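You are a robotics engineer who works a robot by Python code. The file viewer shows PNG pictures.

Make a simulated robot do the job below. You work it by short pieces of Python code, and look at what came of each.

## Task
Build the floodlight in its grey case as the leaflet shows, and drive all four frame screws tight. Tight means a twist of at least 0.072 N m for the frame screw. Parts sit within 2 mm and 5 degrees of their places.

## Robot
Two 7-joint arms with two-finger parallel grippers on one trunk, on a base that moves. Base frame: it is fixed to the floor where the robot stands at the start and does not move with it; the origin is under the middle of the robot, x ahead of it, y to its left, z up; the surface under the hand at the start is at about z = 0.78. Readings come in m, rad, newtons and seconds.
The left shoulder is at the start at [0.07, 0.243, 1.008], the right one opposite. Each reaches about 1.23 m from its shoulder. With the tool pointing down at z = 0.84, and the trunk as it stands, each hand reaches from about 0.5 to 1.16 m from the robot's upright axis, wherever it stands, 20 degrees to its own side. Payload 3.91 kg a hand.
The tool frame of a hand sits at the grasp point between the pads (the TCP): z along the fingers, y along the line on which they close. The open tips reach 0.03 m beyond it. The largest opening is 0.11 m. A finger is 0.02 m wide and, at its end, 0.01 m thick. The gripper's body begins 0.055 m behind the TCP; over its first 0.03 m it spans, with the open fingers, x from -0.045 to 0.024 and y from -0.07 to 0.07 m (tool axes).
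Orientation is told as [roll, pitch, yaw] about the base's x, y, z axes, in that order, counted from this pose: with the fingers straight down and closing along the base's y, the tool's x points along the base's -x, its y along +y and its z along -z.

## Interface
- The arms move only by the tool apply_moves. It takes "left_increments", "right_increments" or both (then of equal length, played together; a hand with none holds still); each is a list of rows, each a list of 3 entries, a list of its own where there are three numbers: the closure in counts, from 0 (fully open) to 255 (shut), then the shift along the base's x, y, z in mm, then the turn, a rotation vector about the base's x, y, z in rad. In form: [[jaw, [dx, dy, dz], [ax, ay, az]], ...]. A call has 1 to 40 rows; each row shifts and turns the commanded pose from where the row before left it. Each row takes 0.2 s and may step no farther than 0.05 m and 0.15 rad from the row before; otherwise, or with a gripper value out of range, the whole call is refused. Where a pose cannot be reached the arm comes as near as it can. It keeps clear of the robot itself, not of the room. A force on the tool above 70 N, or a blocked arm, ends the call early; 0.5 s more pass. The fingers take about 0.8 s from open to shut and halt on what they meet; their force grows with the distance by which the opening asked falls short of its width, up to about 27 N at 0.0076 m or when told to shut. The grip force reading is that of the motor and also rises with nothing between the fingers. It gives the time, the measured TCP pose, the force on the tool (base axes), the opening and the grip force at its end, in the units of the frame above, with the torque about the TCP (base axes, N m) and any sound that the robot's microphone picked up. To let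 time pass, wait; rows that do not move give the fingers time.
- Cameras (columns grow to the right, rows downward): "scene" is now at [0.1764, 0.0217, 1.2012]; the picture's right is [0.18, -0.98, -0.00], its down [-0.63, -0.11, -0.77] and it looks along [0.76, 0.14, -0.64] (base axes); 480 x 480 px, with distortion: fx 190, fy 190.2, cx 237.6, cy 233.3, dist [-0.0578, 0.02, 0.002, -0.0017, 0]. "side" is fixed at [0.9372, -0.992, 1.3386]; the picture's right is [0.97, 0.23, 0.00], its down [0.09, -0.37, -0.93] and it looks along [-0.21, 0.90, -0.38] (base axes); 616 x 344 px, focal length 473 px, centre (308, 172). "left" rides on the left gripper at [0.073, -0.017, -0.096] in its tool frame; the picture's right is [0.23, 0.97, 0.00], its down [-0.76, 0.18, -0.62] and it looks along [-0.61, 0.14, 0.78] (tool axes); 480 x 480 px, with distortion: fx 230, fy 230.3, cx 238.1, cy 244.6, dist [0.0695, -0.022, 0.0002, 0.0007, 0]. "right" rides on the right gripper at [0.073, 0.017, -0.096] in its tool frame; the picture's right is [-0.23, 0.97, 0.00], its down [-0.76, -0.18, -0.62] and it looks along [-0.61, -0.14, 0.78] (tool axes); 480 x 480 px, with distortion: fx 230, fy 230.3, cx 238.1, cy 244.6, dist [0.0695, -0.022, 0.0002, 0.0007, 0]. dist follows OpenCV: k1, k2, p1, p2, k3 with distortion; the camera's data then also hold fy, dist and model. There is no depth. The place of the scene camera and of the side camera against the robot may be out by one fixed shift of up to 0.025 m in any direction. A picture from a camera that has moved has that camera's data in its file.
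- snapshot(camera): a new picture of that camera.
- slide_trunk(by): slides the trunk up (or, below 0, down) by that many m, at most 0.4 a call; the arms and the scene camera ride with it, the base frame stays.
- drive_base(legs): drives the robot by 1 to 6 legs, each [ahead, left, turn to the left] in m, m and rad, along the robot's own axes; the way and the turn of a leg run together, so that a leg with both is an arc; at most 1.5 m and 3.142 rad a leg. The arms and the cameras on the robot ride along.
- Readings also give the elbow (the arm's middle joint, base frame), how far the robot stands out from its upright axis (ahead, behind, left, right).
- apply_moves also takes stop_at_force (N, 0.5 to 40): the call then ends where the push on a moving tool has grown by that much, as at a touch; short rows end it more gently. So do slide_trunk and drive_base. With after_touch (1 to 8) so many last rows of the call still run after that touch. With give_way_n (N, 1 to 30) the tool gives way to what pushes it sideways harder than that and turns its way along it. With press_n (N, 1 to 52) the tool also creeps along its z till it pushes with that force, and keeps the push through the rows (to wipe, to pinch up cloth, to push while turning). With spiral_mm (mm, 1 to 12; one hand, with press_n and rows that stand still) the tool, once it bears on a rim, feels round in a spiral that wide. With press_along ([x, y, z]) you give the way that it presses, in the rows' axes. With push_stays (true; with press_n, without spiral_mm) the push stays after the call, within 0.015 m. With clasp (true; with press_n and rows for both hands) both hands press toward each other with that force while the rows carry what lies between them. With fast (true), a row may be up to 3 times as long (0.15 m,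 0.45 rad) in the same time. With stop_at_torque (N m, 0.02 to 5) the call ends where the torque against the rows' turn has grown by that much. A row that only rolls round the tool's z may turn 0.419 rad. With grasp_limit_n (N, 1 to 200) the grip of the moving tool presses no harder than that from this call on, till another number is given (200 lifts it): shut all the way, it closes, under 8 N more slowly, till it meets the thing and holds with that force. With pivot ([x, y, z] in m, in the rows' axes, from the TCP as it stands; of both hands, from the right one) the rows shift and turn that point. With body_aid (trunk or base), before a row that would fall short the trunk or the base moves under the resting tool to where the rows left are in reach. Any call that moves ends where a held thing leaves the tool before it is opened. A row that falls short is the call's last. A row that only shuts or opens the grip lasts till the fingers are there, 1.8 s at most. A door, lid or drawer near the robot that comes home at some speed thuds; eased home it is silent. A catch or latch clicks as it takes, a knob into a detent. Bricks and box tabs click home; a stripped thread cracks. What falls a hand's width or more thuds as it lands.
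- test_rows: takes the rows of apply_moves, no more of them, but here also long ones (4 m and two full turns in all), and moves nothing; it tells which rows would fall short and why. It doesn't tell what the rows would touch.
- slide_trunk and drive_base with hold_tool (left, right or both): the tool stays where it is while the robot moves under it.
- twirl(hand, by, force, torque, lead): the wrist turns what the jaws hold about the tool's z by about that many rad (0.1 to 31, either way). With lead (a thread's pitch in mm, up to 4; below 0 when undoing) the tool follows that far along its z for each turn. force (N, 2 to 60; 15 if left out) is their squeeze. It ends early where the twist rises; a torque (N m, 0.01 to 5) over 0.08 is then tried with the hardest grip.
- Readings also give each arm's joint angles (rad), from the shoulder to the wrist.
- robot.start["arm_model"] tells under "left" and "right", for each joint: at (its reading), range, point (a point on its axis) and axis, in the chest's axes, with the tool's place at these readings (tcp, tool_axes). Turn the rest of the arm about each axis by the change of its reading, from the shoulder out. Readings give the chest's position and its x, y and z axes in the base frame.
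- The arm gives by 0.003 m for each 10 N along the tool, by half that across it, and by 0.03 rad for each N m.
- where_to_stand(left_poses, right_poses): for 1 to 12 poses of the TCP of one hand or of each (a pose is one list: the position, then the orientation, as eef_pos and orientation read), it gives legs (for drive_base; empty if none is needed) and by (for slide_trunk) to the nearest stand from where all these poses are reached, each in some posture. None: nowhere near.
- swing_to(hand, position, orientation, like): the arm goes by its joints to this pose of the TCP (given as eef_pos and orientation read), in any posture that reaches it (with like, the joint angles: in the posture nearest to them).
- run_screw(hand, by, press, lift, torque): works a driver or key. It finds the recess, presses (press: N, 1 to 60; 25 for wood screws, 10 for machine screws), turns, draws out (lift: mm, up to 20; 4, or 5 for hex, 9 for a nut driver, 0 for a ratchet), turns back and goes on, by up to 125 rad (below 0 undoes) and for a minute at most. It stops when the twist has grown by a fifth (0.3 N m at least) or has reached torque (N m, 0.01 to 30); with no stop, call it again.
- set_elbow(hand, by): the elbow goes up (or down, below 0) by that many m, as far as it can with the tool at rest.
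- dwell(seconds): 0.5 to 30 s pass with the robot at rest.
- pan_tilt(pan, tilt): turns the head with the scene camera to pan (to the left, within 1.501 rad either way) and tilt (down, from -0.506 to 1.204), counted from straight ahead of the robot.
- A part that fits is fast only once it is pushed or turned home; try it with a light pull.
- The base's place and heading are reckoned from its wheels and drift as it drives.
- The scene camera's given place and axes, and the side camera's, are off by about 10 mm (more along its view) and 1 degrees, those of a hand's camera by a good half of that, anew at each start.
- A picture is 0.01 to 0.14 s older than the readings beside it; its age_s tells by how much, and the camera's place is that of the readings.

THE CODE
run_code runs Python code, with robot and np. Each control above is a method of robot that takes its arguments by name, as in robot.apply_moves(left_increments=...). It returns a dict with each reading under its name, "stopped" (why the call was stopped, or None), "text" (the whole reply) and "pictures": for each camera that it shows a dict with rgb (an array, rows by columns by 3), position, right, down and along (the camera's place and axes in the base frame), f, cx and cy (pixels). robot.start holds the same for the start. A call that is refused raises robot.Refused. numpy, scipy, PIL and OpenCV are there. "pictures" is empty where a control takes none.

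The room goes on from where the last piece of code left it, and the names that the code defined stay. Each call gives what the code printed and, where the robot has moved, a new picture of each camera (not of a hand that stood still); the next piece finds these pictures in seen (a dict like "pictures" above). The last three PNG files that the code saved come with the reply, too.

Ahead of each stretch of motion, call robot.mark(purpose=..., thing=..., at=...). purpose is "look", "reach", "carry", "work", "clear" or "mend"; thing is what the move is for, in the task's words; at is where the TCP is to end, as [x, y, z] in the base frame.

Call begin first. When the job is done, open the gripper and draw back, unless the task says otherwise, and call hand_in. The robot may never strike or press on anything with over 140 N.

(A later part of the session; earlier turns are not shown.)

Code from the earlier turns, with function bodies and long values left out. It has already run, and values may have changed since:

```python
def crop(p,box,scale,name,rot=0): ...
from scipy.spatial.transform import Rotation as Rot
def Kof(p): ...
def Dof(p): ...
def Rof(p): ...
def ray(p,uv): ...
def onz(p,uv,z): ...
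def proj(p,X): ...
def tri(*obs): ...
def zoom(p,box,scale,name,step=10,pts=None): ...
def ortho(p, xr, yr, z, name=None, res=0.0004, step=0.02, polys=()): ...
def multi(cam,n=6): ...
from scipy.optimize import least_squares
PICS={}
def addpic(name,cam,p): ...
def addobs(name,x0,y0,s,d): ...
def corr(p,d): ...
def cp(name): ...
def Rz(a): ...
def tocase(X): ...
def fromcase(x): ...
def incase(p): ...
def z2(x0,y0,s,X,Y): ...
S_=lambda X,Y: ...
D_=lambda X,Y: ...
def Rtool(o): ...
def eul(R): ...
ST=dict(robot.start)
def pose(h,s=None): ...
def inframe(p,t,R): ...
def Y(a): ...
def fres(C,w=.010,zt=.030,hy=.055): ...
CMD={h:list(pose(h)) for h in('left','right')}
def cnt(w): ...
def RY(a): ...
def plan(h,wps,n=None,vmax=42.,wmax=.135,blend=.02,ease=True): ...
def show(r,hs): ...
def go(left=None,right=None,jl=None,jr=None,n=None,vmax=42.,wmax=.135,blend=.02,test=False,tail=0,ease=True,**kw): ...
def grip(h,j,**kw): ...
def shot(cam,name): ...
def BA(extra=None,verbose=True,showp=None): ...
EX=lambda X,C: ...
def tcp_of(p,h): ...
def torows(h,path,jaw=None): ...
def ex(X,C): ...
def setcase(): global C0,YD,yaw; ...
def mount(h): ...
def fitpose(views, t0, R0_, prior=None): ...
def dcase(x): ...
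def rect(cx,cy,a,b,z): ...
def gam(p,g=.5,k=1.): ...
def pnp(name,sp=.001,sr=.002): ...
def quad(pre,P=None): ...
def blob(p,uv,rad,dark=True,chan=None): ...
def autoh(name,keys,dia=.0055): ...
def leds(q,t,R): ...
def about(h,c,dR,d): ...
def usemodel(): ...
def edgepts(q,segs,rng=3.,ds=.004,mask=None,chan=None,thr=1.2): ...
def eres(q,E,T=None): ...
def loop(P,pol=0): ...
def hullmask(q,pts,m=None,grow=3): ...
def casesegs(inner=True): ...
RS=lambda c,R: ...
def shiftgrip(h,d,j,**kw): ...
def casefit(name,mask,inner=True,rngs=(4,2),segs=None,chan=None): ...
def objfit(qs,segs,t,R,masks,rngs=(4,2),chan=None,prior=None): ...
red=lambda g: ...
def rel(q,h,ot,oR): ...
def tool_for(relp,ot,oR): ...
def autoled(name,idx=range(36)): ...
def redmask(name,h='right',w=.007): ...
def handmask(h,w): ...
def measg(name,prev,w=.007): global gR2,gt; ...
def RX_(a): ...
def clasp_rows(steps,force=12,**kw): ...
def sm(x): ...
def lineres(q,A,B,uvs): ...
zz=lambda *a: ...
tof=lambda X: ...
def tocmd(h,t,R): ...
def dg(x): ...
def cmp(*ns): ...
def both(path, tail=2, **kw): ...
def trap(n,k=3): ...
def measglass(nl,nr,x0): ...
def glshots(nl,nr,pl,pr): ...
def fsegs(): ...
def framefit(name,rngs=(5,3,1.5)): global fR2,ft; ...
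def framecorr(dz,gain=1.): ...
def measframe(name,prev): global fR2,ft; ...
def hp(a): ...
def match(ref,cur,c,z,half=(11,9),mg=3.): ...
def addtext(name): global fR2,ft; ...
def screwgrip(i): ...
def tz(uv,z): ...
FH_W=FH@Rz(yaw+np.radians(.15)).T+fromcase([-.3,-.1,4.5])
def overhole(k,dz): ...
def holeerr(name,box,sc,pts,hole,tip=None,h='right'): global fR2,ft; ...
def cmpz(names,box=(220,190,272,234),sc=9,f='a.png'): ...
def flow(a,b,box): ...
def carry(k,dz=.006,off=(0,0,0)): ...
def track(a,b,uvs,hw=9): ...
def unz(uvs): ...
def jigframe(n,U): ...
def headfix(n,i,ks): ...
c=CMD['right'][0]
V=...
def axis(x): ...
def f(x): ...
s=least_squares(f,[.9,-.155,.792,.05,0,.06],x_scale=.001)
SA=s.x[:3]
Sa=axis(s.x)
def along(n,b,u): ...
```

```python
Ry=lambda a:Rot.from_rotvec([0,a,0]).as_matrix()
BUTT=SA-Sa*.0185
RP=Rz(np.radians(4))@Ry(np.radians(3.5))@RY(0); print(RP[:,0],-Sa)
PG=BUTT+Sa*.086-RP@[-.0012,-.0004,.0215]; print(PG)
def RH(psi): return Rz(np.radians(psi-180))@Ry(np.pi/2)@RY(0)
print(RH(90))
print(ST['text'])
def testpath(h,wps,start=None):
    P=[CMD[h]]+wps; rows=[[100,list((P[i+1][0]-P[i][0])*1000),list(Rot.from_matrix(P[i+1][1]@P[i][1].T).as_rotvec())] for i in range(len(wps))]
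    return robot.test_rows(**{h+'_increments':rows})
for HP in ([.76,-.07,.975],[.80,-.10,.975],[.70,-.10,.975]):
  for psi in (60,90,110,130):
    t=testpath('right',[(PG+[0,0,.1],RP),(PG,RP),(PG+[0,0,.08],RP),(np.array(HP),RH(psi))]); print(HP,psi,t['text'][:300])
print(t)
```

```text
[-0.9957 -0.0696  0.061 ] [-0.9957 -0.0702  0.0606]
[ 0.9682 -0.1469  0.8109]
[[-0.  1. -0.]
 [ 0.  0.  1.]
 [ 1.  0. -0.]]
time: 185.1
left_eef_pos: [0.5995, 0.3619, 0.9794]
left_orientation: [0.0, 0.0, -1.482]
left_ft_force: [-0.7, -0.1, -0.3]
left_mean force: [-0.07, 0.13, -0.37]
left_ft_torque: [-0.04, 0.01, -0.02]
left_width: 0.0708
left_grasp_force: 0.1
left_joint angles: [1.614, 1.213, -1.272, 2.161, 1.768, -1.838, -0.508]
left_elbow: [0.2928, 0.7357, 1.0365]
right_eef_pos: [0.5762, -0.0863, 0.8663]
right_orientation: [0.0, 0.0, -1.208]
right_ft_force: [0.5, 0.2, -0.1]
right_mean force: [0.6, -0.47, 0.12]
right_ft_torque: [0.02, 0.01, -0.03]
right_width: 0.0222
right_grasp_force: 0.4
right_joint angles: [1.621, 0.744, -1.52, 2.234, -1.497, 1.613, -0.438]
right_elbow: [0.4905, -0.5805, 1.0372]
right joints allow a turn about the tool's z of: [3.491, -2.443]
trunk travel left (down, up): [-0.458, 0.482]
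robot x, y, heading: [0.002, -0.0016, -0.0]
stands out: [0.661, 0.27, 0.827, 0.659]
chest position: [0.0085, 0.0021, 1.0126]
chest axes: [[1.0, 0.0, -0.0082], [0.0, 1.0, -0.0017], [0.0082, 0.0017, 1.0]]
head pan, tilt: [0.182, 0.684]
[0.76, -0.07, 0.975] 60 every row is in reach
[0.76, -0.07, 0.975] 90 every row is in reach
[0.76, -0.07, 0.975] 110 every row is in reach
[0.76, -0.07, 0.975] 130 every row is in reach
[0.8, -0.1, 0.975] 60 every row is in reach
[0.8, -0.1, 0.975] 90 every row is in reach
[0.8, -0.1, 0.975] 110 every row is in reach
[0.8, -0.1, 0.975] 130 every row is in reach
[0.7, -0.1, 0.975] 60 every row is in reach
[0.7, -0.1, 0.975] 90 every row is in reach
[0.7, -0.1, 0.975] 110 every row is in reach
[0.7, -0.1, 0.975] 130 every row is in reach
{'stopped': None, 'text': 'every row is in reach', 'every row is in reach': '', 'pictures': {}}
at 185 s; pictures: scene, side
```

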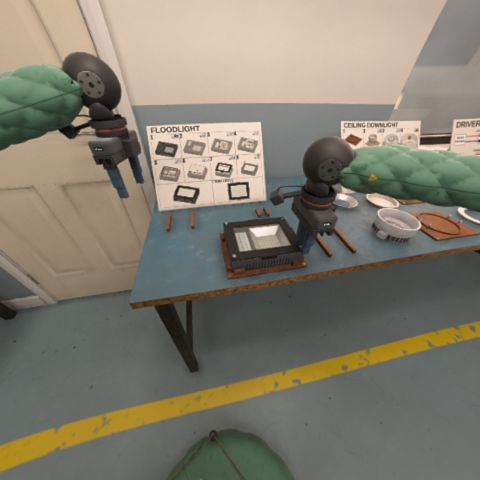

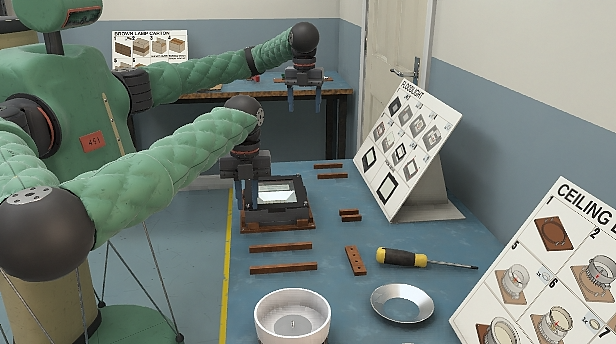

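```python
AM=robot.start['arm_model']; print(AM['right'].keys() if isinstance(AM['right'],dict) else AM['right'])
print(AM['right']); print(AM['left'])
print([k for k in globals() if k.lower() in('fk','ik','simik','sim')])
```

```text
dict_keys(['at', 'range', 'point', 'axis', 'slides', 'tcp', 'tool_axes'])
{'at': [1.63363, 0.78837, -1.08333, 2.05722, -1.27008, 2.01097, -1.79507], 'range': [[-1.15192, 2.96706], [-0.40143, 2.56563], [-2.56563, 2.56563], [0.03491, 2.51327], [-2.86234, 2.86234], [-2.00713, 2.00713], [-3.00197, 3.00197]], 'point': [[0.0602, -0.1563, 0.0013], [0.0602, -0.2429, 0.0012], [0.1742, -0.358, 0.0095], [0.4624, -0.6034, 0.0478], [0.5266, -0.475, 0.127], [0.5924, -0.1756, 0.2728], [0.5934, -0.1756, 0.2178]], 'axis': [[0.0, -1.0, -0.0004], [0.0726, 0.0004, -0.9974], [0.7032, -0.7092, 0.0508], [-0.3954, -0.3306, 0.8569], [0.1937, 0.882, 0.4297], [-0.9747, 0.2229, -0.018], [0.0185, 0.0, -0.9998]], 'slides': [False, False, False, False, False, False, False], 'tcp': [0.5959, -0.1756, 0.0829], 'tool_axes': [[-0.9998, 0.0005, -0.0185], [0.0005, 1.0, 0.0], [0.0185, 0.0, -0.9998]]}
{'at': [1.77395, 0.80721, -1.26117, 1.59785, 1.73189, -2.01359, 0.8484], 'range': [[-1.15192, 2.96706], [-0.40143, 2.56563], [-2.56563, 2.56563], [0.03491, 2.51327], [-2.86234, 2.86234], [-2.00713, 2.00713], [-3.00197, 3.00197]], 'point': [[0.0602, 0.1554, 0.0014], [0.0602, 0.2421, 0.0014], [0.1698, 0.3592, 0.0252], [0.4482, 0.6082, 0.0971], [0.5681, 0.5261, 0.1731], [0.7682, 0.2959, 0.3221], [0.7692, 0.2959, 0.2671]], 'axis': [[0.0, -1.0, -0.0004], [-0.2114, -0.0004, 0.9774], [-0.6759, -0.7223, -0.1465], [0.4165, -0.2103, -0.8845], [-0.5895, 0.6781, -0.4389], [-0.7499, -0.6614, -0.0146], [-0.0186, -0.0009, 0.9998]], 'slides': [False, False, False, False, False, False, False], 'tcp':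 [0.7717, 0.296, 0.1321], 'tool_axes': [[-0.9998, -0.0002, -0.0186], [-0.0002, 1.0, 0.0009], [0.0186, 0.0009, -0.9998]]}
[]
at 185 s; pictures: none, as the robot has not moved
```

```python
def fk(h,q):
    M=AM[h]; R=np.eye(3); t=np.zeros(3); pts=[]
    for i in range(7):
        p=np.array(M['point'][i]); pts.append(R@p+t); Ri=Rot.from_rotvec(np.array(M['axis'][i])*(q[i]-M['at'][i])).as_matrix()
        t=t+R@(p-Ri@p); R=R@Ri
    C=np.array(ST['chest axes']).T; c=np.array(ST['chest position'])
    return C@(R@M['tcp']+t)+c, C@R@np.array(M['tool_axes']).T, np.array(pts)@C.T+c
def ik(h,q0,p,R,ez=1.037):
    def f(q):
        t,Rr,pts=fk(h,q); return np.r_[(t-p)*100,Rot.from_matrix(Rr@R.T).as_rotvec()*30,(pts[3][2]-ez)*2,(q-q0)*.3]
    return least_squares(f,q0).x
def sim(h,wps,q=None,pr=3):
    q=np.array(ST[h+'_joint angles']) if q is None else q; path=plan(h,wps)
    for i,(p,R) in enumerate(path):
        q=ik(h,q,p,R)
        if i%pr==0 or i==len(path)-1: print(i,q.round(2),p.round(3),'wrist',fk(h,q)[2][5].round(2),'elbow',fk(h,q)[2][3].round(2))
    return q
print(fk('right',ST['right_joint angles'])[0],fk('left',ST['left_joint angles'])[0])
for HP,psi in (([.78,-.08,.975],110),([.78,-.08,.975],130)):
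    print(HP,psi); sim('right',[(PG+[0,0,.08],RP),(np.array(HP),RH(psi))],pr=4)
for y in (20,40,-50): print(y); sim('left',[(np.array([.77,-.06,1.03]),RY(y))],pr=100)
for k in range(4): sim('left',[(FH_W[k]+[0,0,.19],RY(0))],pr=100)
```

```text
[ 0.5685 -0.0856  0.8725] [0.59   0.3615 0.9856]
[0.78, -0.08, 0.975] 110
0 [ 1.62  0.74 -1.53  2.19 -1.5   1.61 -0.53] [ 0.59  -0.088  0.868] wrist [ 0.59 -0.09  1.06] elbow [ 0.49 -0.58  1.04]
4 [ 1.62  0.68 -1.53  1.84 -1.49  1.63 -1.32] [ 0.741 -0.112  0.877] wrist [ 0.75 -0.11  1.07] elbow [ 0.51 -0.55  1.04]
8 [ 1.61  0.53 -1.52  1.37 -1.51  1.68 -2.15] [ 0.902 -0.137  0.887] wrist [ 0.91 -0.14  1.08] elbow [ 0.55 -0.48  1.04]
12 [ 1.6   0.45 -1.48  1.1  -1.29  1.78 -2.34] [ 0.937 -0.136  0.905] wrist [ 0.99 -0.17  1.09] elbow [ 0.57 -0.44  1.03]
16 [ 1.59  0.52 -1.51  1.16 -0.83  1.73 -2.02] [ 0.885 -0.117  0.928] wrist [ 0.98 -0.21  1.07] elbow [ 0.56 -0.48  1.03]
20 [ 1.6   0.64 -1.61  1.33 -0.36  1.48 -1.77] [ 0.833 -0.099  0.951] wrist [ 0.93 -0.24  1.02] elbow [ 0.52 -0.53  1.03]
24 [ 1.62  0.77 -1.71  1.58  0.05  1.14 -1.69] [ 0.785 -0.082  0.973] wrist [ 0.85 -0.26  0.98] elbow [ 0.48 -0.59  1.03]
25 [ 1.63  0.78 -1.72  1.6   0.1   1.11 -1.7 ] [ 0.78  -0.08   0.975] wrist [ 0.84 -0.26  0.97] elbow [ 0.48 -0.59  1.03]
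[0.78, -0.08, 0.975] 130
0 [ 1.62  0.74 -1.53  2.19 -1.5   1.61 -0.53] [ 0.59  -0.088  0.868] wrist [ 0.59 -0.09  1.06] elbow [ 0.49 -0.58  1.04]
4 [ 1.62  0.69 -1.53  1.84 -1.49  1.63 -1.3 ] [ 0.739 -0.111  0.877] wrist [ 0.74 -0.11  1.07] elbow [ 0.51 -0.55  1.04]
8 [ 1.61  0.54 -1.52  1.39 -1.5   1.68 -2.13] [ 0.898 -0.136  0.887] wrist [ 0.91 -0.14  1.08] elbow [ 0.55 -0.49  1.04]
12 [ 1.6   0.43 -1.48  1.08 -1.31  1.83 -2.38] [ 0.937 -0.136  0.905] wrist [ 0.99 -0.16  1.09] elbow [ 0.58 -0.43  1.03]
16 [ 1.59  0.46 -1.51  1.09 -0.82  1.89 -2.07] [ 0.88  -0.116  0.93 ] wrist [ 0.99 -0.19  1.06] elbow [ 0.57 -0.45  1.03]
20 [ 1.6   0.56 -1.62  1.24 -0.3   1.73 -1.79] [ 0.824 -0.096  0.955] wrist [ 0.96 -0.21  1.02] elbow [ 0.55 -0.5   1.03]
24 [ 1.62  0.66 -1.73  1.43  0.07  1.5  -1.69] [ 0.78  -0.08   0.975] wrist [ 0.9  -0.23  0.97] elbow [ 0.52 -0.54  1.03]
20
0 [ 1.62  1.18 -1.29  2.13  1.76 -1.83 -0.45] [0.604 0.35  0.981] wrist [0.6  0.35 1.17] elbow [0.31 0.73 1.03]
15 [ 1.59  0.3  -1.21  1.56  1.59 -1.94  1.61] [ 0.77 -0.06  1.03] wrist [ 0.77 -0.06  1.22] elbow [0.59 0.37 1.04]
40
0 [ 1.62  1.18 -1.29  2.13  1.76 -1.83 -0.45] [0.604 0.351 0.981] wrist [0.6  0.35 1.17] elbow [0.31 0.73 1.03]
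17 [ 1.59  0.3  -1.21  1.56  1.59 -1.94  1.96] [ 0.77 -0.06  1.03] wrist [ 0.77 -0.06  1.22] elbow [0.59 0.37 1.04]
-50
0 [ 1.62  1.17 -1.29  2.13  1.76 -1.83 -0.47] [0.605 0.347 0.982] wrist [0.61 0.35 1.17] elbow [0.31 0.73 1.03]
12 [ 1.59  0.3  -1.21  1.56  1.59 -1.94  0.39] [ 0.77 -0.06  1.03] wrist [ 0.77 -0.06  1.22] elbow [0.59 0.37 1.04]
0 [ 1.62  1.19 -1.29  2.15  1.77 -1.83 -0.45] [0.597 0.351 0.981] wrist [0.6  0.35 1.17] elbow [0.3  0.73 1.03]
12 [ 1.59  0.65 -1.14  2.25  1.88 -1.9   1.65] [0.514 0.076 1.022] wrist [0.51 0.08 1.21] elbow [0.52 0.55 1.04]
0 [ 1.62  1.19 -1.29  2.14  1.77 -1.83 -0.45] [0.601 0.353 0.981] wrist [0.6  0.35 1.17] elbow [0.3  0.73 1.03]
12 [ 1.6   0.72 -1.2   2.02  1.77 -1.91  1.34] [0.639 0.125 1.022] wrist [0.64 0.12 1.21] elbow [0.5  0.57 1.04]
0 [ 1.62  1.17 -1.29  2.14  1.77 -1.83 -0.45] [0.603 0.348 0.981] wrist [0.6  0.35 1.17] elbow [0.31 0.73 1.03]
12 [ 1.59  0.39 -1.22  1.76  1.66 -1.92  1.39] [ 0.702 -0.038  1.022] wrist [ 0.7  -0.04  1.21] elbow [0.58 0.42 1.04]
0 [ 1.62  1.18 -1.29  2.15  1.77 -1.83 -0.44] [0.599 0.346 0.981] wrist [0.6  0.35 1.17] elbow [0.31 0.73 1.03]
12 [ 1.59  0.32 -1.2   1.97  1.75 -1.91  1.68] [ 0.577 -0.087  1.022] wrist [ 0.58 -0.09  1.21] elbow [0.59 0.38 1.04]
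at 185 s; pictures: none, as the robot has not moved
```

```python
c=CMD['right'][0]
robot.mark(purpose='reach',thing='screwdriver',at=list(map(float,PG)))
JDELAY=[3]
r=go(right=[(c+[0,0,.028],None),(PG+[-.02,.002,.075],RP),(PG+[0,0,.036],RP)],jr=cnt(52),blend=.015)
JDELAY=[0]
shot('right','r78')
def outline(q,b,a):
    pts=[]
    for s_,r_ in[(0,0),(12,17.3),(18.5,17.3),(32,17),(52,16.6),(65,15.5),(81,13),(95,14),(105.5,0),(150,0),(206.6,0)]:
        P=b+a*s_/1000; n=np.cross(a,P-q['position']); n/=np.linalg.norm(n); pts+=[P+n*r_/1000,P-n*r_/1000]
    return proj(q,pts)
zoom(PICS['r78'][1],(130,20,350,320),3.5,'a.png',pts=outline(cp('r78'),BUTT,Sa))
```

```text
t 188.2 stopped: None {"right joints allow a turn about the tool's z of": [5.411, -0.349]}
right [0.9658, -0.1452, 0.8464] [0.   3.72 3.9 ] err [-2.4  1.7 -0.5] [-0.02  0.22 -0.1 ] F [0.2, -0.4, -0.2] T [-0.03, -0.04, -0.02] w 0.0521 g 0.1 q [1.574, 0.461, -1.506, 1.187, -1.559, 1.674, -2.482]
base [0.002, -0.0016, -0.0] chest [0.0101, 0.0027, 1.0134]
at 188 s; pictures: scene, right, side, a.png
```

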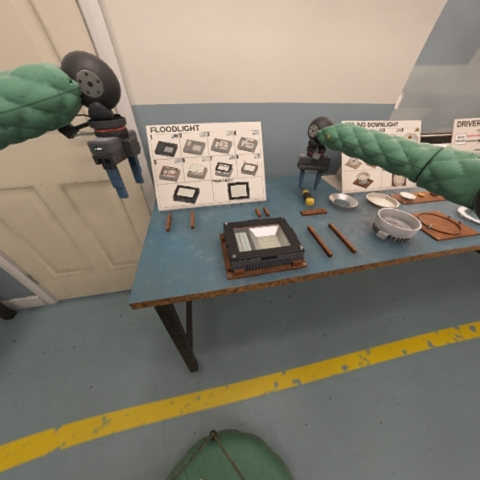

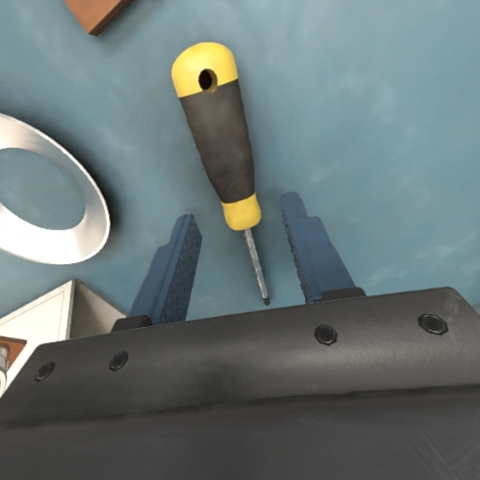

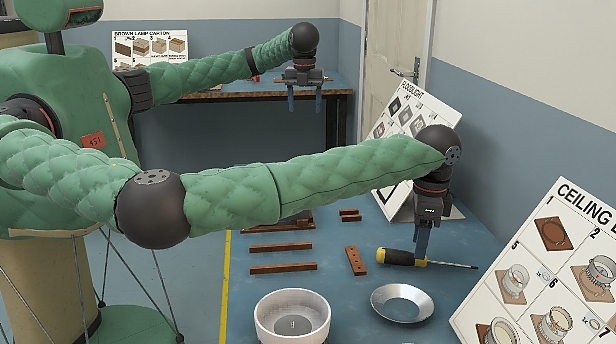

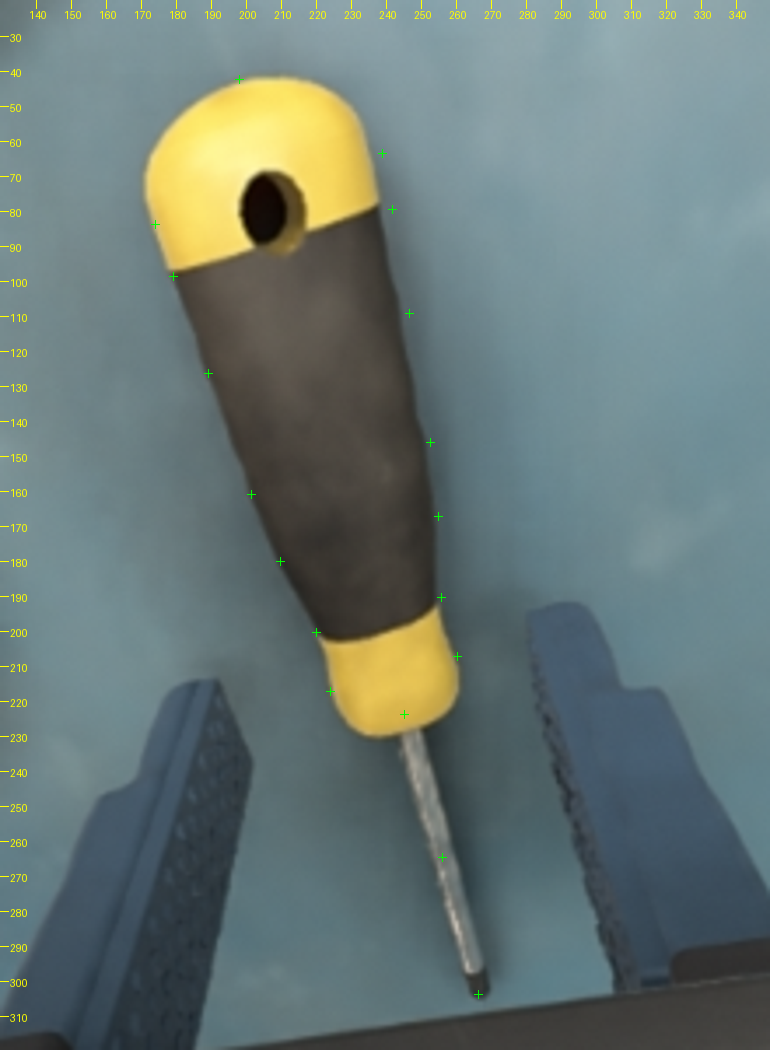

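```python
t,R=tcp_of(cp('r78'),'right'); print(PG-t)
tgt=CMD['right'][0]+(PG-t)+[0,0,.0003]
r=go(right=[(tgt,None)],n=5,stop_at_force=5); PGC=CMD['right'][0].copy()
assert not r['stopped']
shot('right','r79')
r=grip('right',255)
shot('right','r80')
zoom(PICS['r80'][1],(100,0,380,330),3,'a.png',pts=outline(cp('r80'),BUTT,Sa))
```

```text
[ 0.0006  0.     -0.0371]
t 190.1 stopped: None {"right joints allow a turn about the tool's z of": [5.411, -0.349]}
right [0.9688, -0.1465, 0.8117] [-0.06  3.67  3.78] err [-0.   0.3  1.5] [-0.07  0.16 -0.21] F [0.2, -0.2, 0.0] T [-0.02, 0.0, 0.01] w 0.0521 g 0.2 q [1.539, 0.461, -1.518, 1.183, -1.578, 1.635, -2.485]
base [0.002, -0.0016, -0.0] chest [0.0101, 0.0027, 1.0134]
t 191.0 stopped: None {'left_mean force': [0.01, -0.1, 0.45], 'right_mean force': [-0.39, 0.94, 1.18], "right joints allow a turn about the tool's z of": [5.411, -0.349]}
right [0.9691, -0.1464, 0.8114] [0.   3.78 3.9 ] err [0.3 0.4 1.2] [-0.02  0.28 -0.1 ] F [-0.4, 1.4, 0.2] T [0.02, -0.03, 0.0] w 0.0266 g 26.8 q [1.539, 0.457, -1.518, 1.178, -1.576, 1.639, -2.489]
base [0.002, -0.0016, -0.0] chest [0.0099, 0.0029, 1.0134]
at 191 s; pictures: scene, right, side, a.png
```

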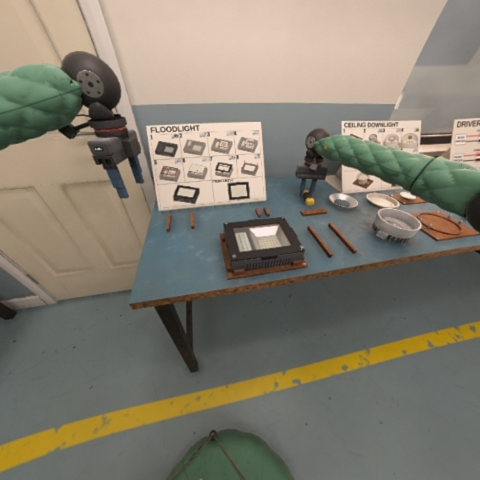

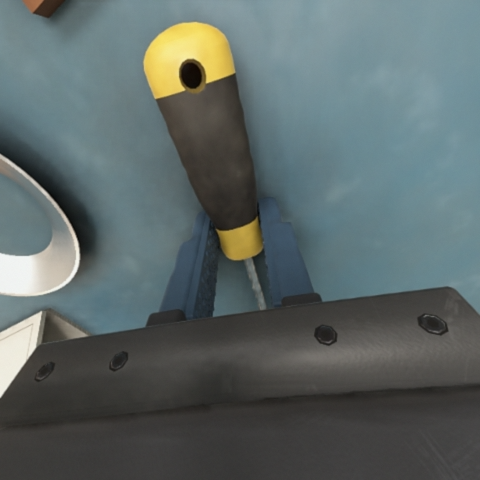

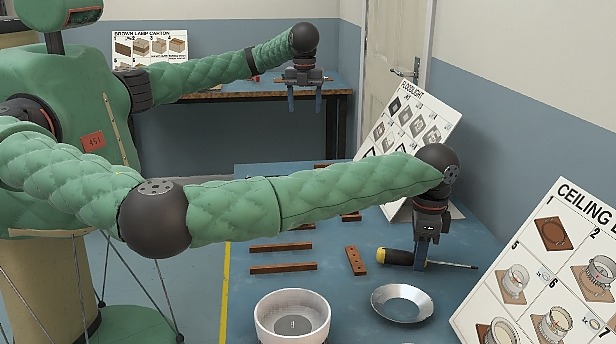

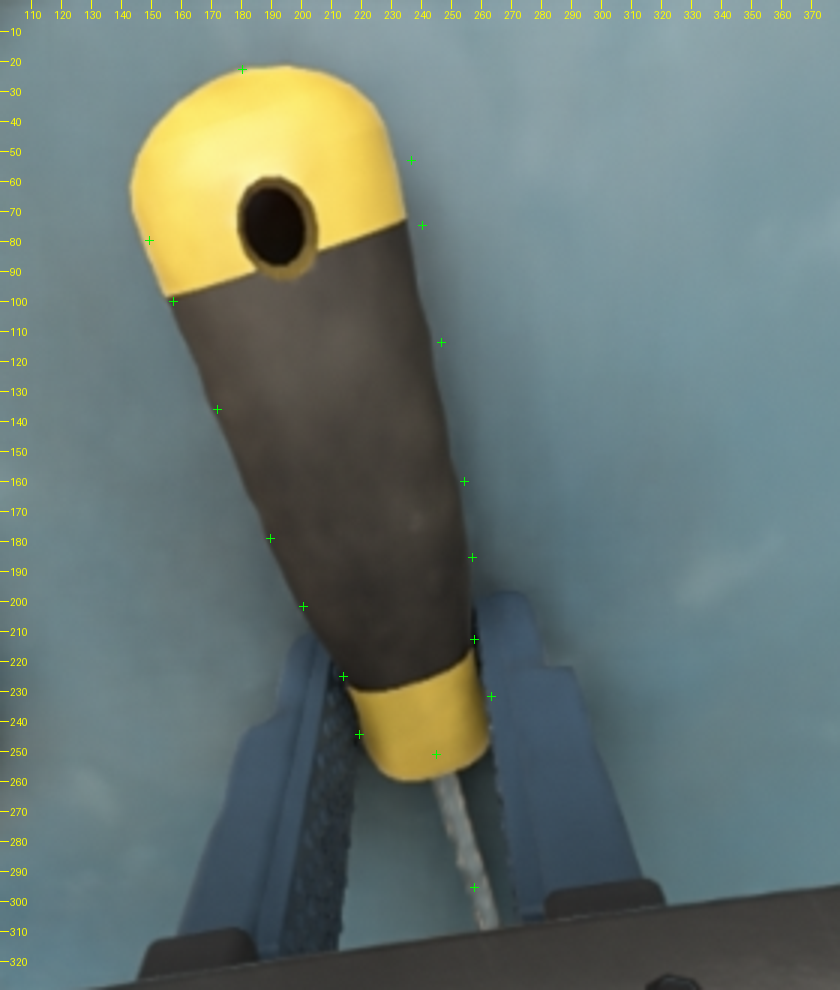

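```python
HP=np.array([.765,-.085,.985]); PSI=100
robot.mark(purpose='carry',thing='screwdriver',at=list(map(float,HP)))
r=robot.slide_trunk(by=.10); ST.update(r)
for h in CMD: CMD[h][0]=CMD[h][0]+[0,0,.10]
show(r,['left','right'])
shot('right','r81'); print(flow('r80','r81',(170,50,215,105)),flow('r80','r81',(222,215,255,245)))
cmpz(['r80','r81'],box=(120,0,320,320),sc=2)
```

```text
t 192.8 stopped: None {}
left [0.5994, 0.3624, 1.0782] [  0.     0.   -84.91] err [-0.6  2.4 -1.8] [-0.   -0.    0.09] F [-0.2, -0.1, 0.1] T [-0.02, 0.01, 0.02] w 0.0708 g 0.1 q [1.63, 1.216, -1.283, 2.166, 1.773, -1.836, -0.503]
right [0.9681, -0.1464, 0.9085] [0.   3.67 3.9 ] err [-0.7  0.4 -1.7] [-0.01  0.17 -0.1 ] F [0.5, -0.1, -0.7] T [-0.02, -0.01, 0.0] w 0.0266 g 26.7 q [1.548, 0.461, -1.534, 1.183, -1.566, 1.632, -2.485]
base [0.002, -0.0016, -0.0] chest [0.0109, 0.0026, 1.11]
[-0.0927 -0.7687] [-0.1455  0.0387]
at 193 s; pictures: scene, right, left, side, a.png
```

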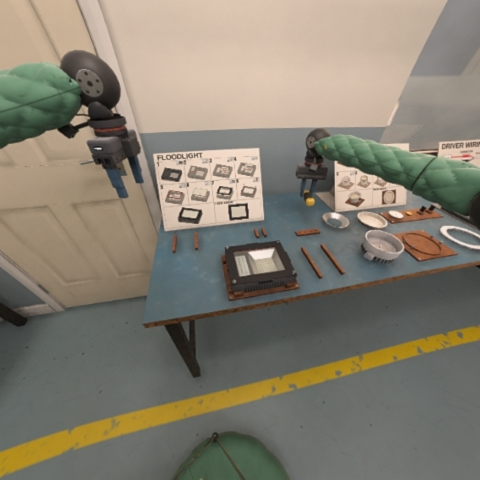

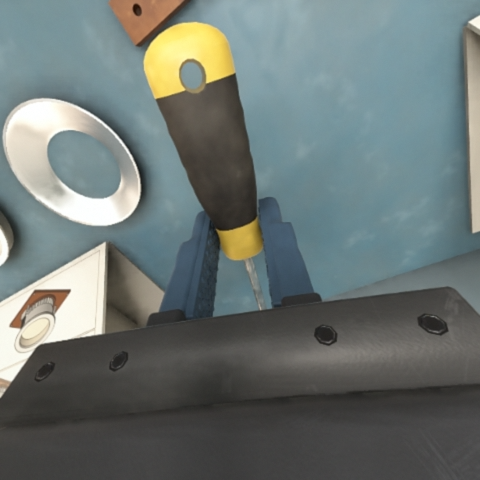

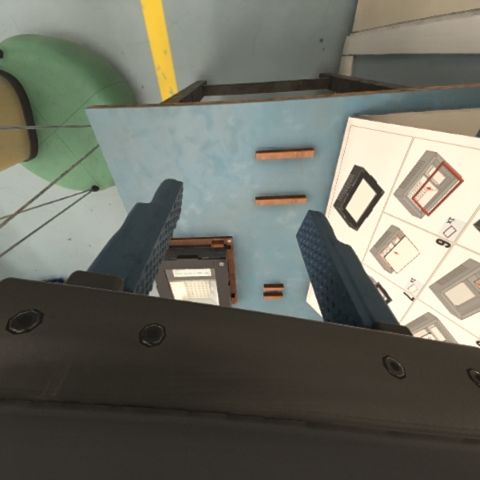

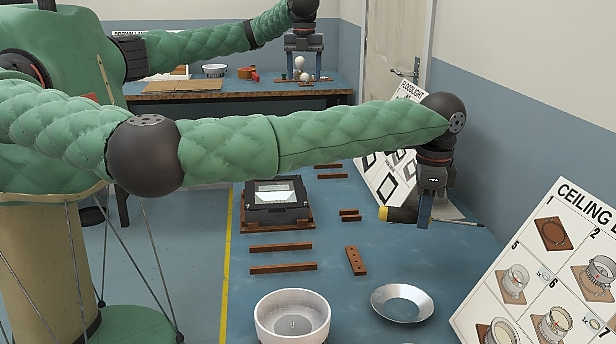

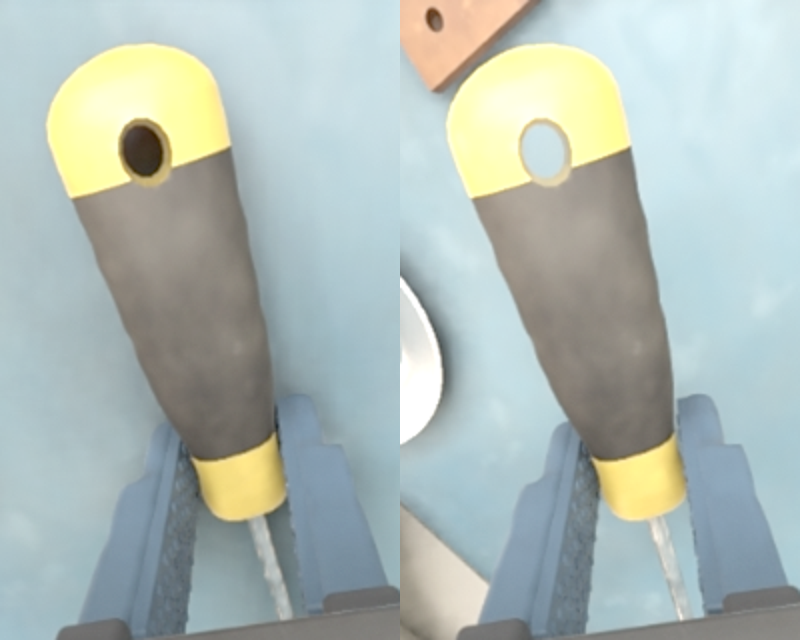

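```python
RHo=RH(PSI); RL=RY(PSI-90)
butt=HP+RHo@[.0848,-.0004,.0215]; LG=butt-RL@[-.0017,0,-.028]; print(butt,LG)
pa=plan('right',[(HP,RHo)]); print(np.array([p+R@[-.122,0,.0215] for p,R in pa]).round(3)[::3])
r=go(right=[(HP,RHo)],left=[(LG+[-.012,.03,.078],RL),(LG+[0,0,.073],RL)],jl=cnt(58),blend=.02)
shot('right','r82'); shot('left','l33'); shot('side','d12'); shot('scene','s10')
print(flow('r81','r82',(170,50,215,105)))
```

```text
[ 0.7609 -0.0639  1.0698] [ 0.7592 -0.0642  1.0418]
[[ 1.084 -0.139  0.88 ]
 [ 1.036 -0.144  0.866]
 [ 0.973 -0.14   0.853]
 [ 0.904 -0.124  0.846]
 [ 0.833 -0.099  0.849]
 [ 0.769 -0.068  0.861]]
t 197.4 stopped: None {"left joints allow a turn about the tool's z of": [4.363, -1.571], "right joints allow a turn about the tool's z of": [5.236, -2.094]}
left [0.7587, -0.0649, 1.1129] [ 0.46  0.   10.08] err [-0.5 -0.7 -1.9] [0.45 0.08 0.08] F [0.1, -0.4, 1.1] T [-0.03, 0.0, 0.02] w 0.059 g 0.0 q [1.756, 0.361, -1.436, 1.634, 1.749, -1.758, 1.477]
right [0.7652, -0.0838, 0.9843] [-116.94   89.55  163.18] err [ 0.2  1.2 -0.7] [0.13 0.43 0.12] F [-0.8, 0.1, -2.0] T [0.0, 0.0, -0.02] w 0.0266 g 27.1 q [1.045, 0.801, -1.072, 1.74, -0.456, 0.932, -1.381]
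base [0.002, -0.0016, -0.0] chest [0.0121, -0.0015, 1.113]
[ 0.1698 -0.2832]
at 197 s; pictures: scene, right, left, side
```

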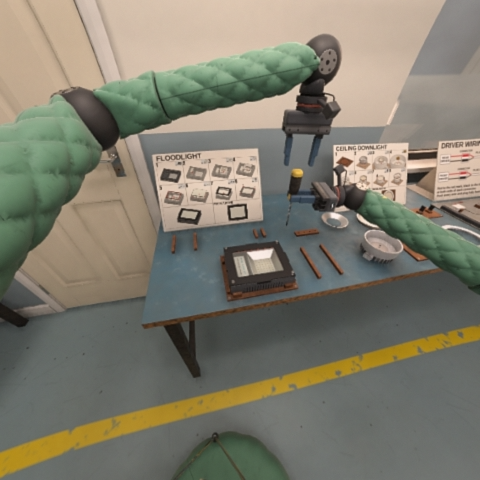

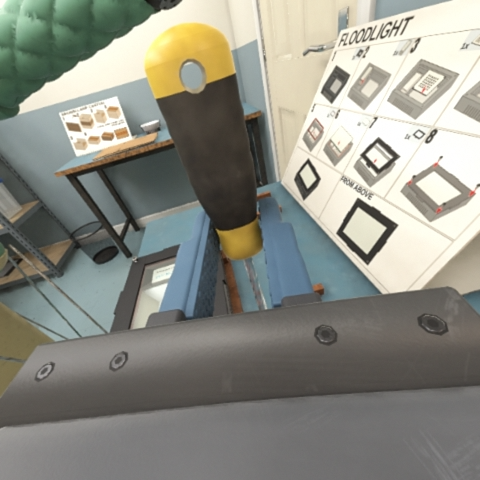

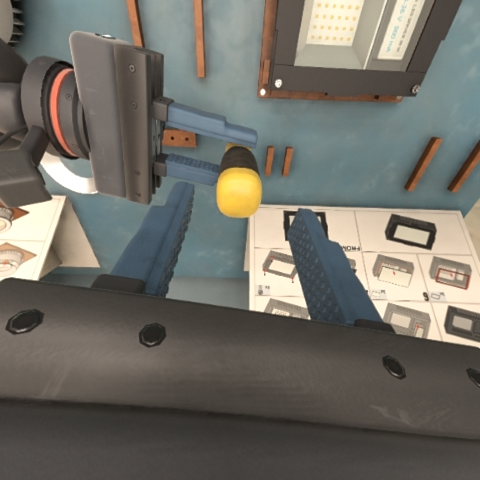

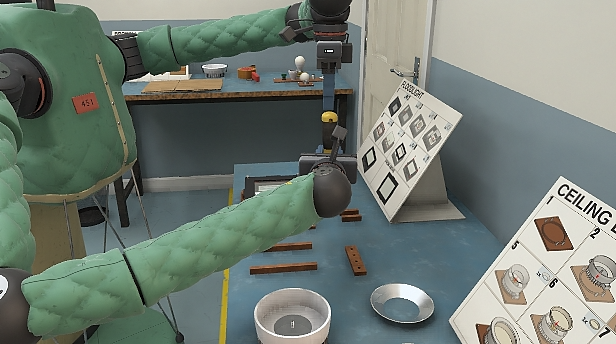

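```python
tr,Rr=tcp_of(cp('r82'),'right'); b=tr+Rr@[.0848,-.0004,.0215]; a=-Rr[:,0]; print(b,a)
tl,Rl=tcp_of(cp('l33'),'left'); print((b-tl)@Rl*1000,a@Rl)
zoom(PICS['l33'][1],(190,110,290,230),8,'a.png',pts=outline(cp('l33'),b,a))
zoom(PICS['r82'][1],(120,0,320,320),3.3,'b.png',pts=outline(cp('r82'),b,a))
zoom(PICS['d12'][1],(300,50,360,150),9,'c.png',pts=outline(cp('d12'),b,a)[:6])
```

```text
[ 0.7619 -0.0636  1.0686] [-0.006   0.0018 -1.    ]
[-4.3443 -0.624  44.5308] [ 0.0062 -0.0036  1.    ]
at 197 s; pictures: a.png, b.png, c.png
```

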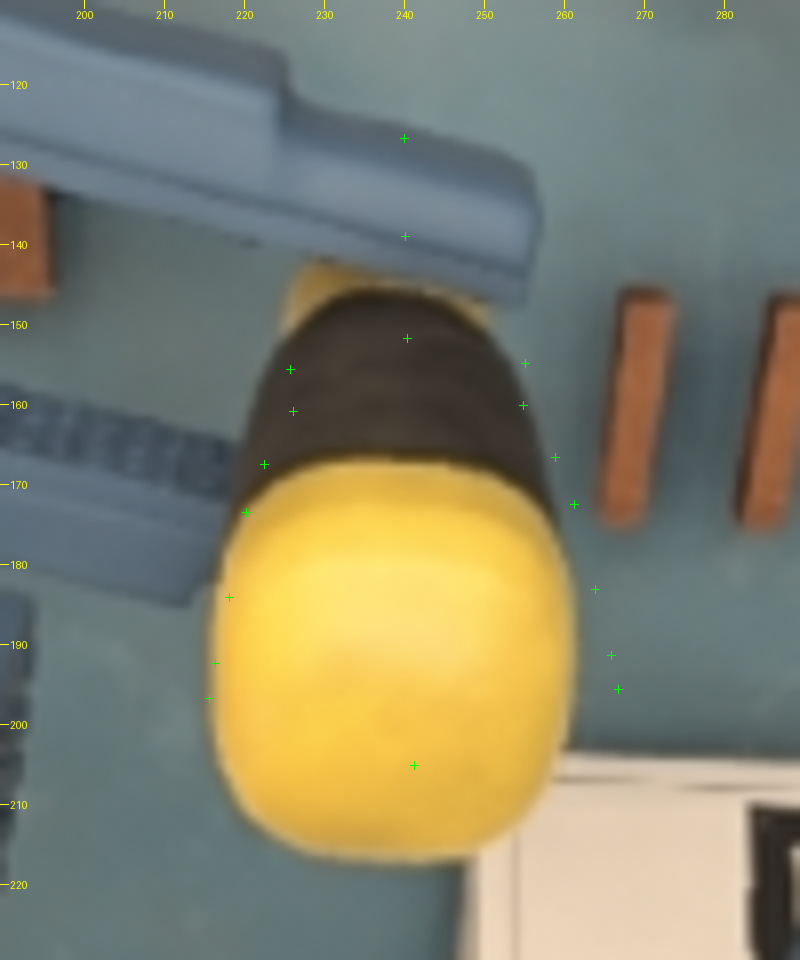

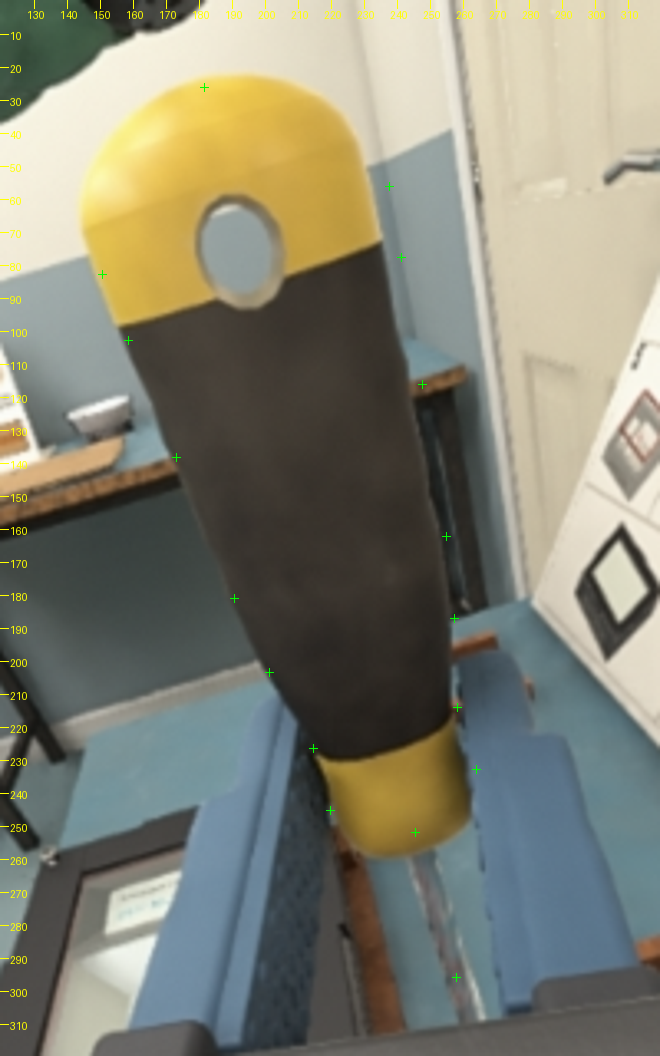

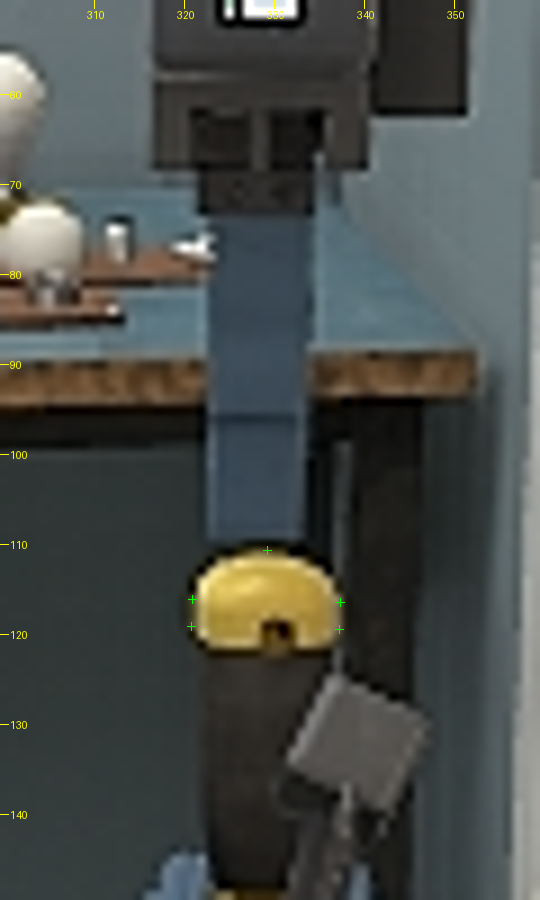

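```python
RL=RY(PSI-90+8)
c=CMD['left'][0]; d=Rl@np.array([-2.0,-1.8,0])/1000; tgt=c+d+[0,0,-.070]
robot.mark(purpose='reach',thing='screwdriver',at=list(map(float,tgt)))
r=go(left=[(c+d+[0,0,-.02],RL),(tgt,RL)],n=6,stop_at_force=5,blend=.005)
shot('right','r83'); shot('left','l34'); shot('side','d13'); shot('scene','s11')
tr,Rr=tcp_of(cp('r83'),'right'); b=tr+Rr@[.0865,-.00145,.0205]; a=-Rr[:,0]
tl,Rl=tcp_of(cp('l34'),'left'); print((b-tl)@Rl*1000,a@Rl)
zoom(PICS['l34'][1],(120,110,360,350),4,'a.png',pts=proj(cp('l34'),[tl+Rl@[-.0017,0,z] for z in(-.028,0,.033,.06,.18)]))
zoom(PICS['r83'][1],(100,0,320,320),3.3,'b.png')
zoom(PICS['d13'][1],(300,80,360,180),9,'c.png')
```

```text
t 200.8 stopped: None {"left joints allow a turn about the tool's z of": [4.538, -1.396]}
left [0.7607, -0.0656, 1.0431] [ 0.23  0.17 18.05] err [-0.8  0.  -1.7] [0.16 0.23 0.05] F [0.2, -0.9, 0.5] T [0.0, 0.01, 0.01] w 0.059 g 0.0 q [1.693, 0.372, -1.485, 1.665, 1.689, -1.688, 1.621]
base [0.002, -0.0016, -0.0] chest [0.0121, -0.0016, 1.1132]
[  0.5897   0.6842 -27.8457] [ 0.0038 -0.0009  1.    ]
at 201 s; pictures: scene, left, side, a.png, b.png, c.png
```

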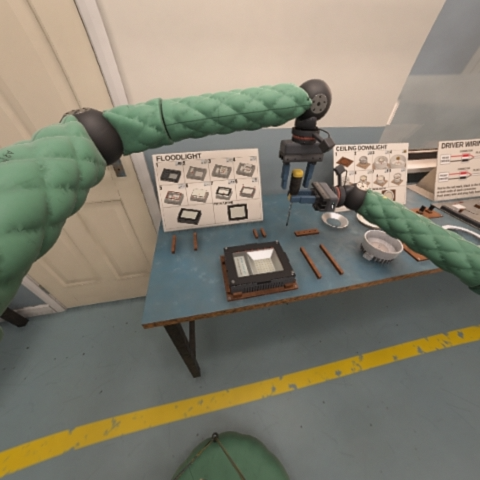

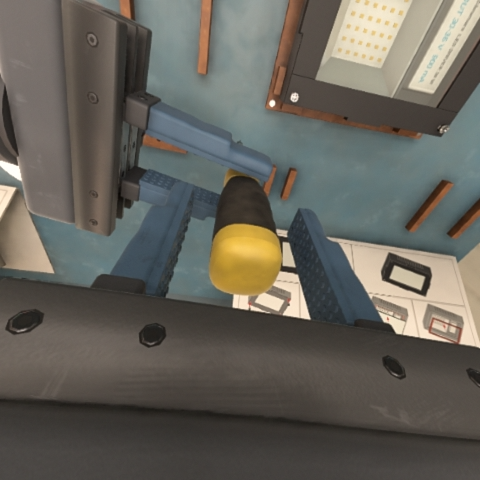

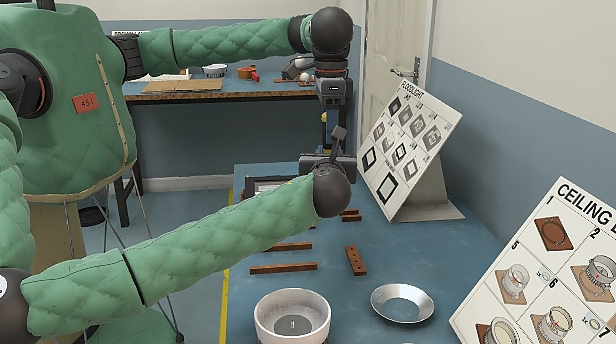

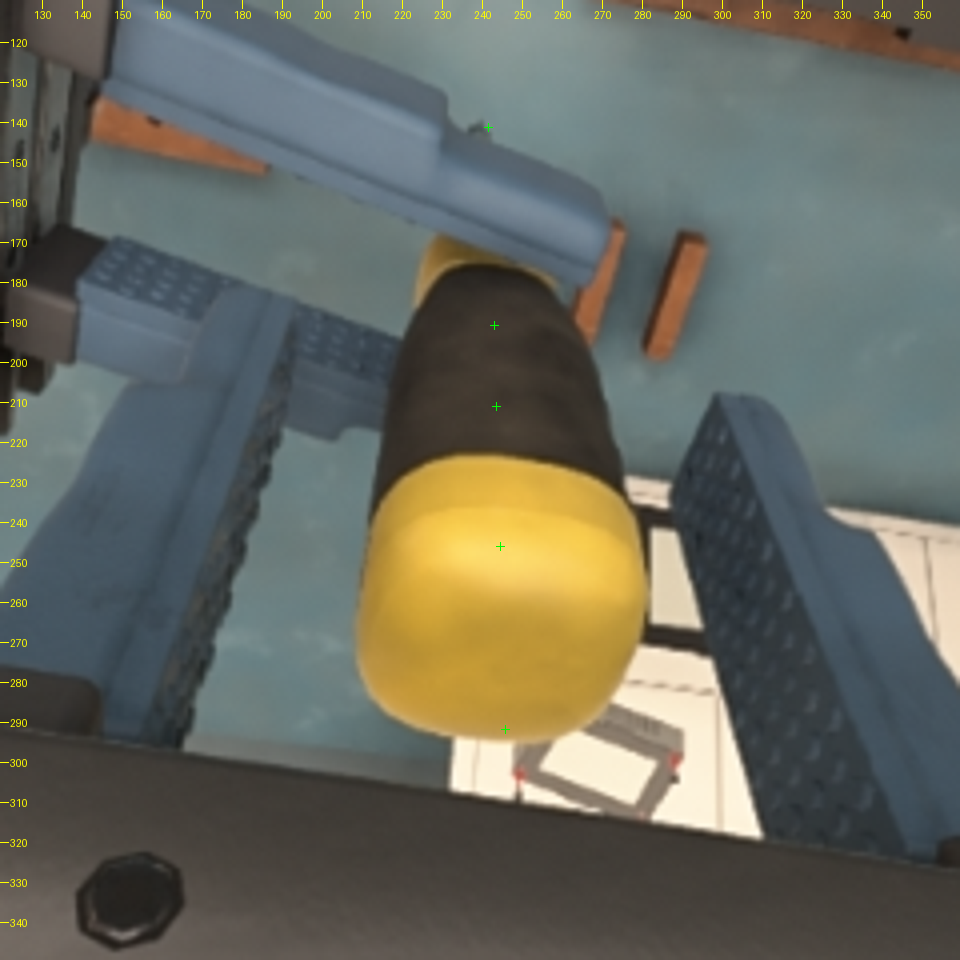

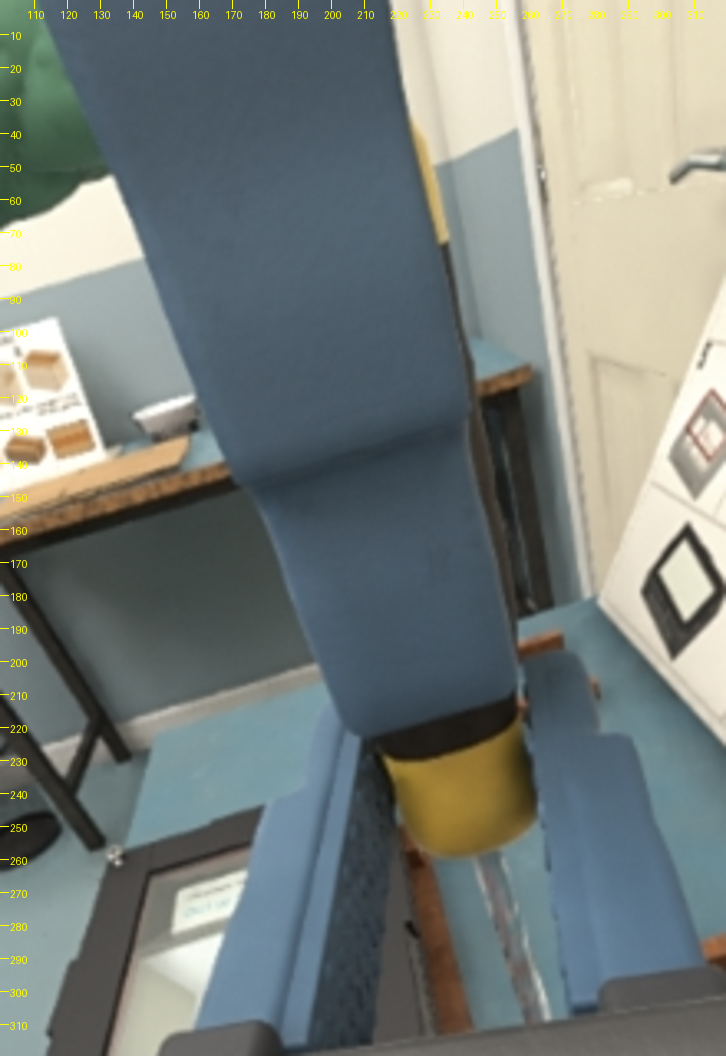

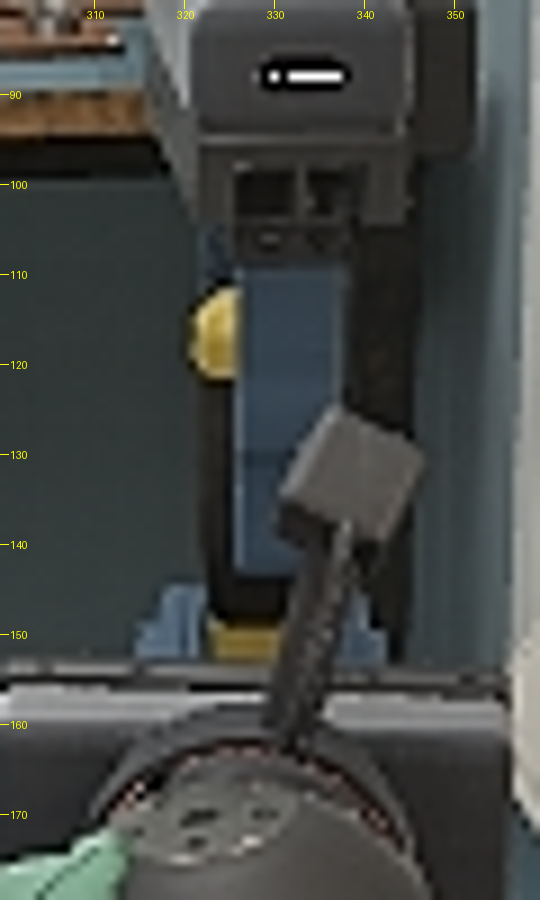

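```python
m=mount('right')
def az(u,zp):
    o,d=ray(m,z2(100,0,3.3,*u)); P=o+d*(zp-o[2])/d[2]; return (P[:2]*1000).round(1)
for L_,R_ in [((50,25),(388,10)),((110,175),(412,120)),((160,300),(440,250)),((228,470),(470,400))]: print('finger',az(L_,-.022),az(R_,-.021),(az(L_,-.022)+az(R_,-.021))/2)
for L_,R_ in [((275,550),(478,480)),((330,700),(512,670))]: print('tip',az(L_,-.017),az(R_,-.016),(az(L_,-.017)+az(R_,-.016))/2)
for L_,R_ in [((184,327),(448,241)),((250,500),(490,430)),((310,660),(515,600)),((384,758),(516,715)),((484,880),(510,875)),((520,1008),(548,1004))]: print('handle',az(L_,.0205),az(R_,.0205),(az(L_,.0205)+az(R_,.0205))/2)
ml=mount('left')
def tzl(uv,z): 
    o,d=ray(ml,uv); return o+d*(z-o[2])/d[2]
print(tzl((239,141.5),.178),tzl((245.2,265),-.014),tzl((243.5,215),.028))
```

```text
finger [85.8 -5.8] [81.9 14.7] [83.85  4.45]
finger [78.7 -5.9] [76.8 14.9] [77.75  4.5 ]
finger [71.6 -5.9] [69.8 15. ] [70.7   4.55]
finger [59.7 -6. ] [60.  15.1] [59.85  4.55]
tip [51.1 -6.3] [52.6 14.2] [51.85  3.95]
tip [34.1 -6.7] [32.6 13.7] [33.35  3.5 ]
handle [ 67.7 -18.6] [68.5 14.8] [68.1 -1.9]
handle [ 47.2 -19. ] [48.3 15.6] [47.75 -1.7 ]
handle [ 22.1 -19.5] [24.5 14.6] [23.3  -2.45]
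handle [  1.  -13.4] [ 4.4 11.1] [ 2.7  -1.15]
handle [-32.3  -2.3] [-32.1   3. ] [-32.2    0.35]
handle [-74.7  -2.8] [-74.7   3.9] [-74.7    0.55]
[-0.0021 -0.0029  0.178 ] [-0.0009 -0.0002 -0.014 ] [-0.0014 -0.0002  0.028 ]
at 201 s; pictures: none, as the robot has not moved
```

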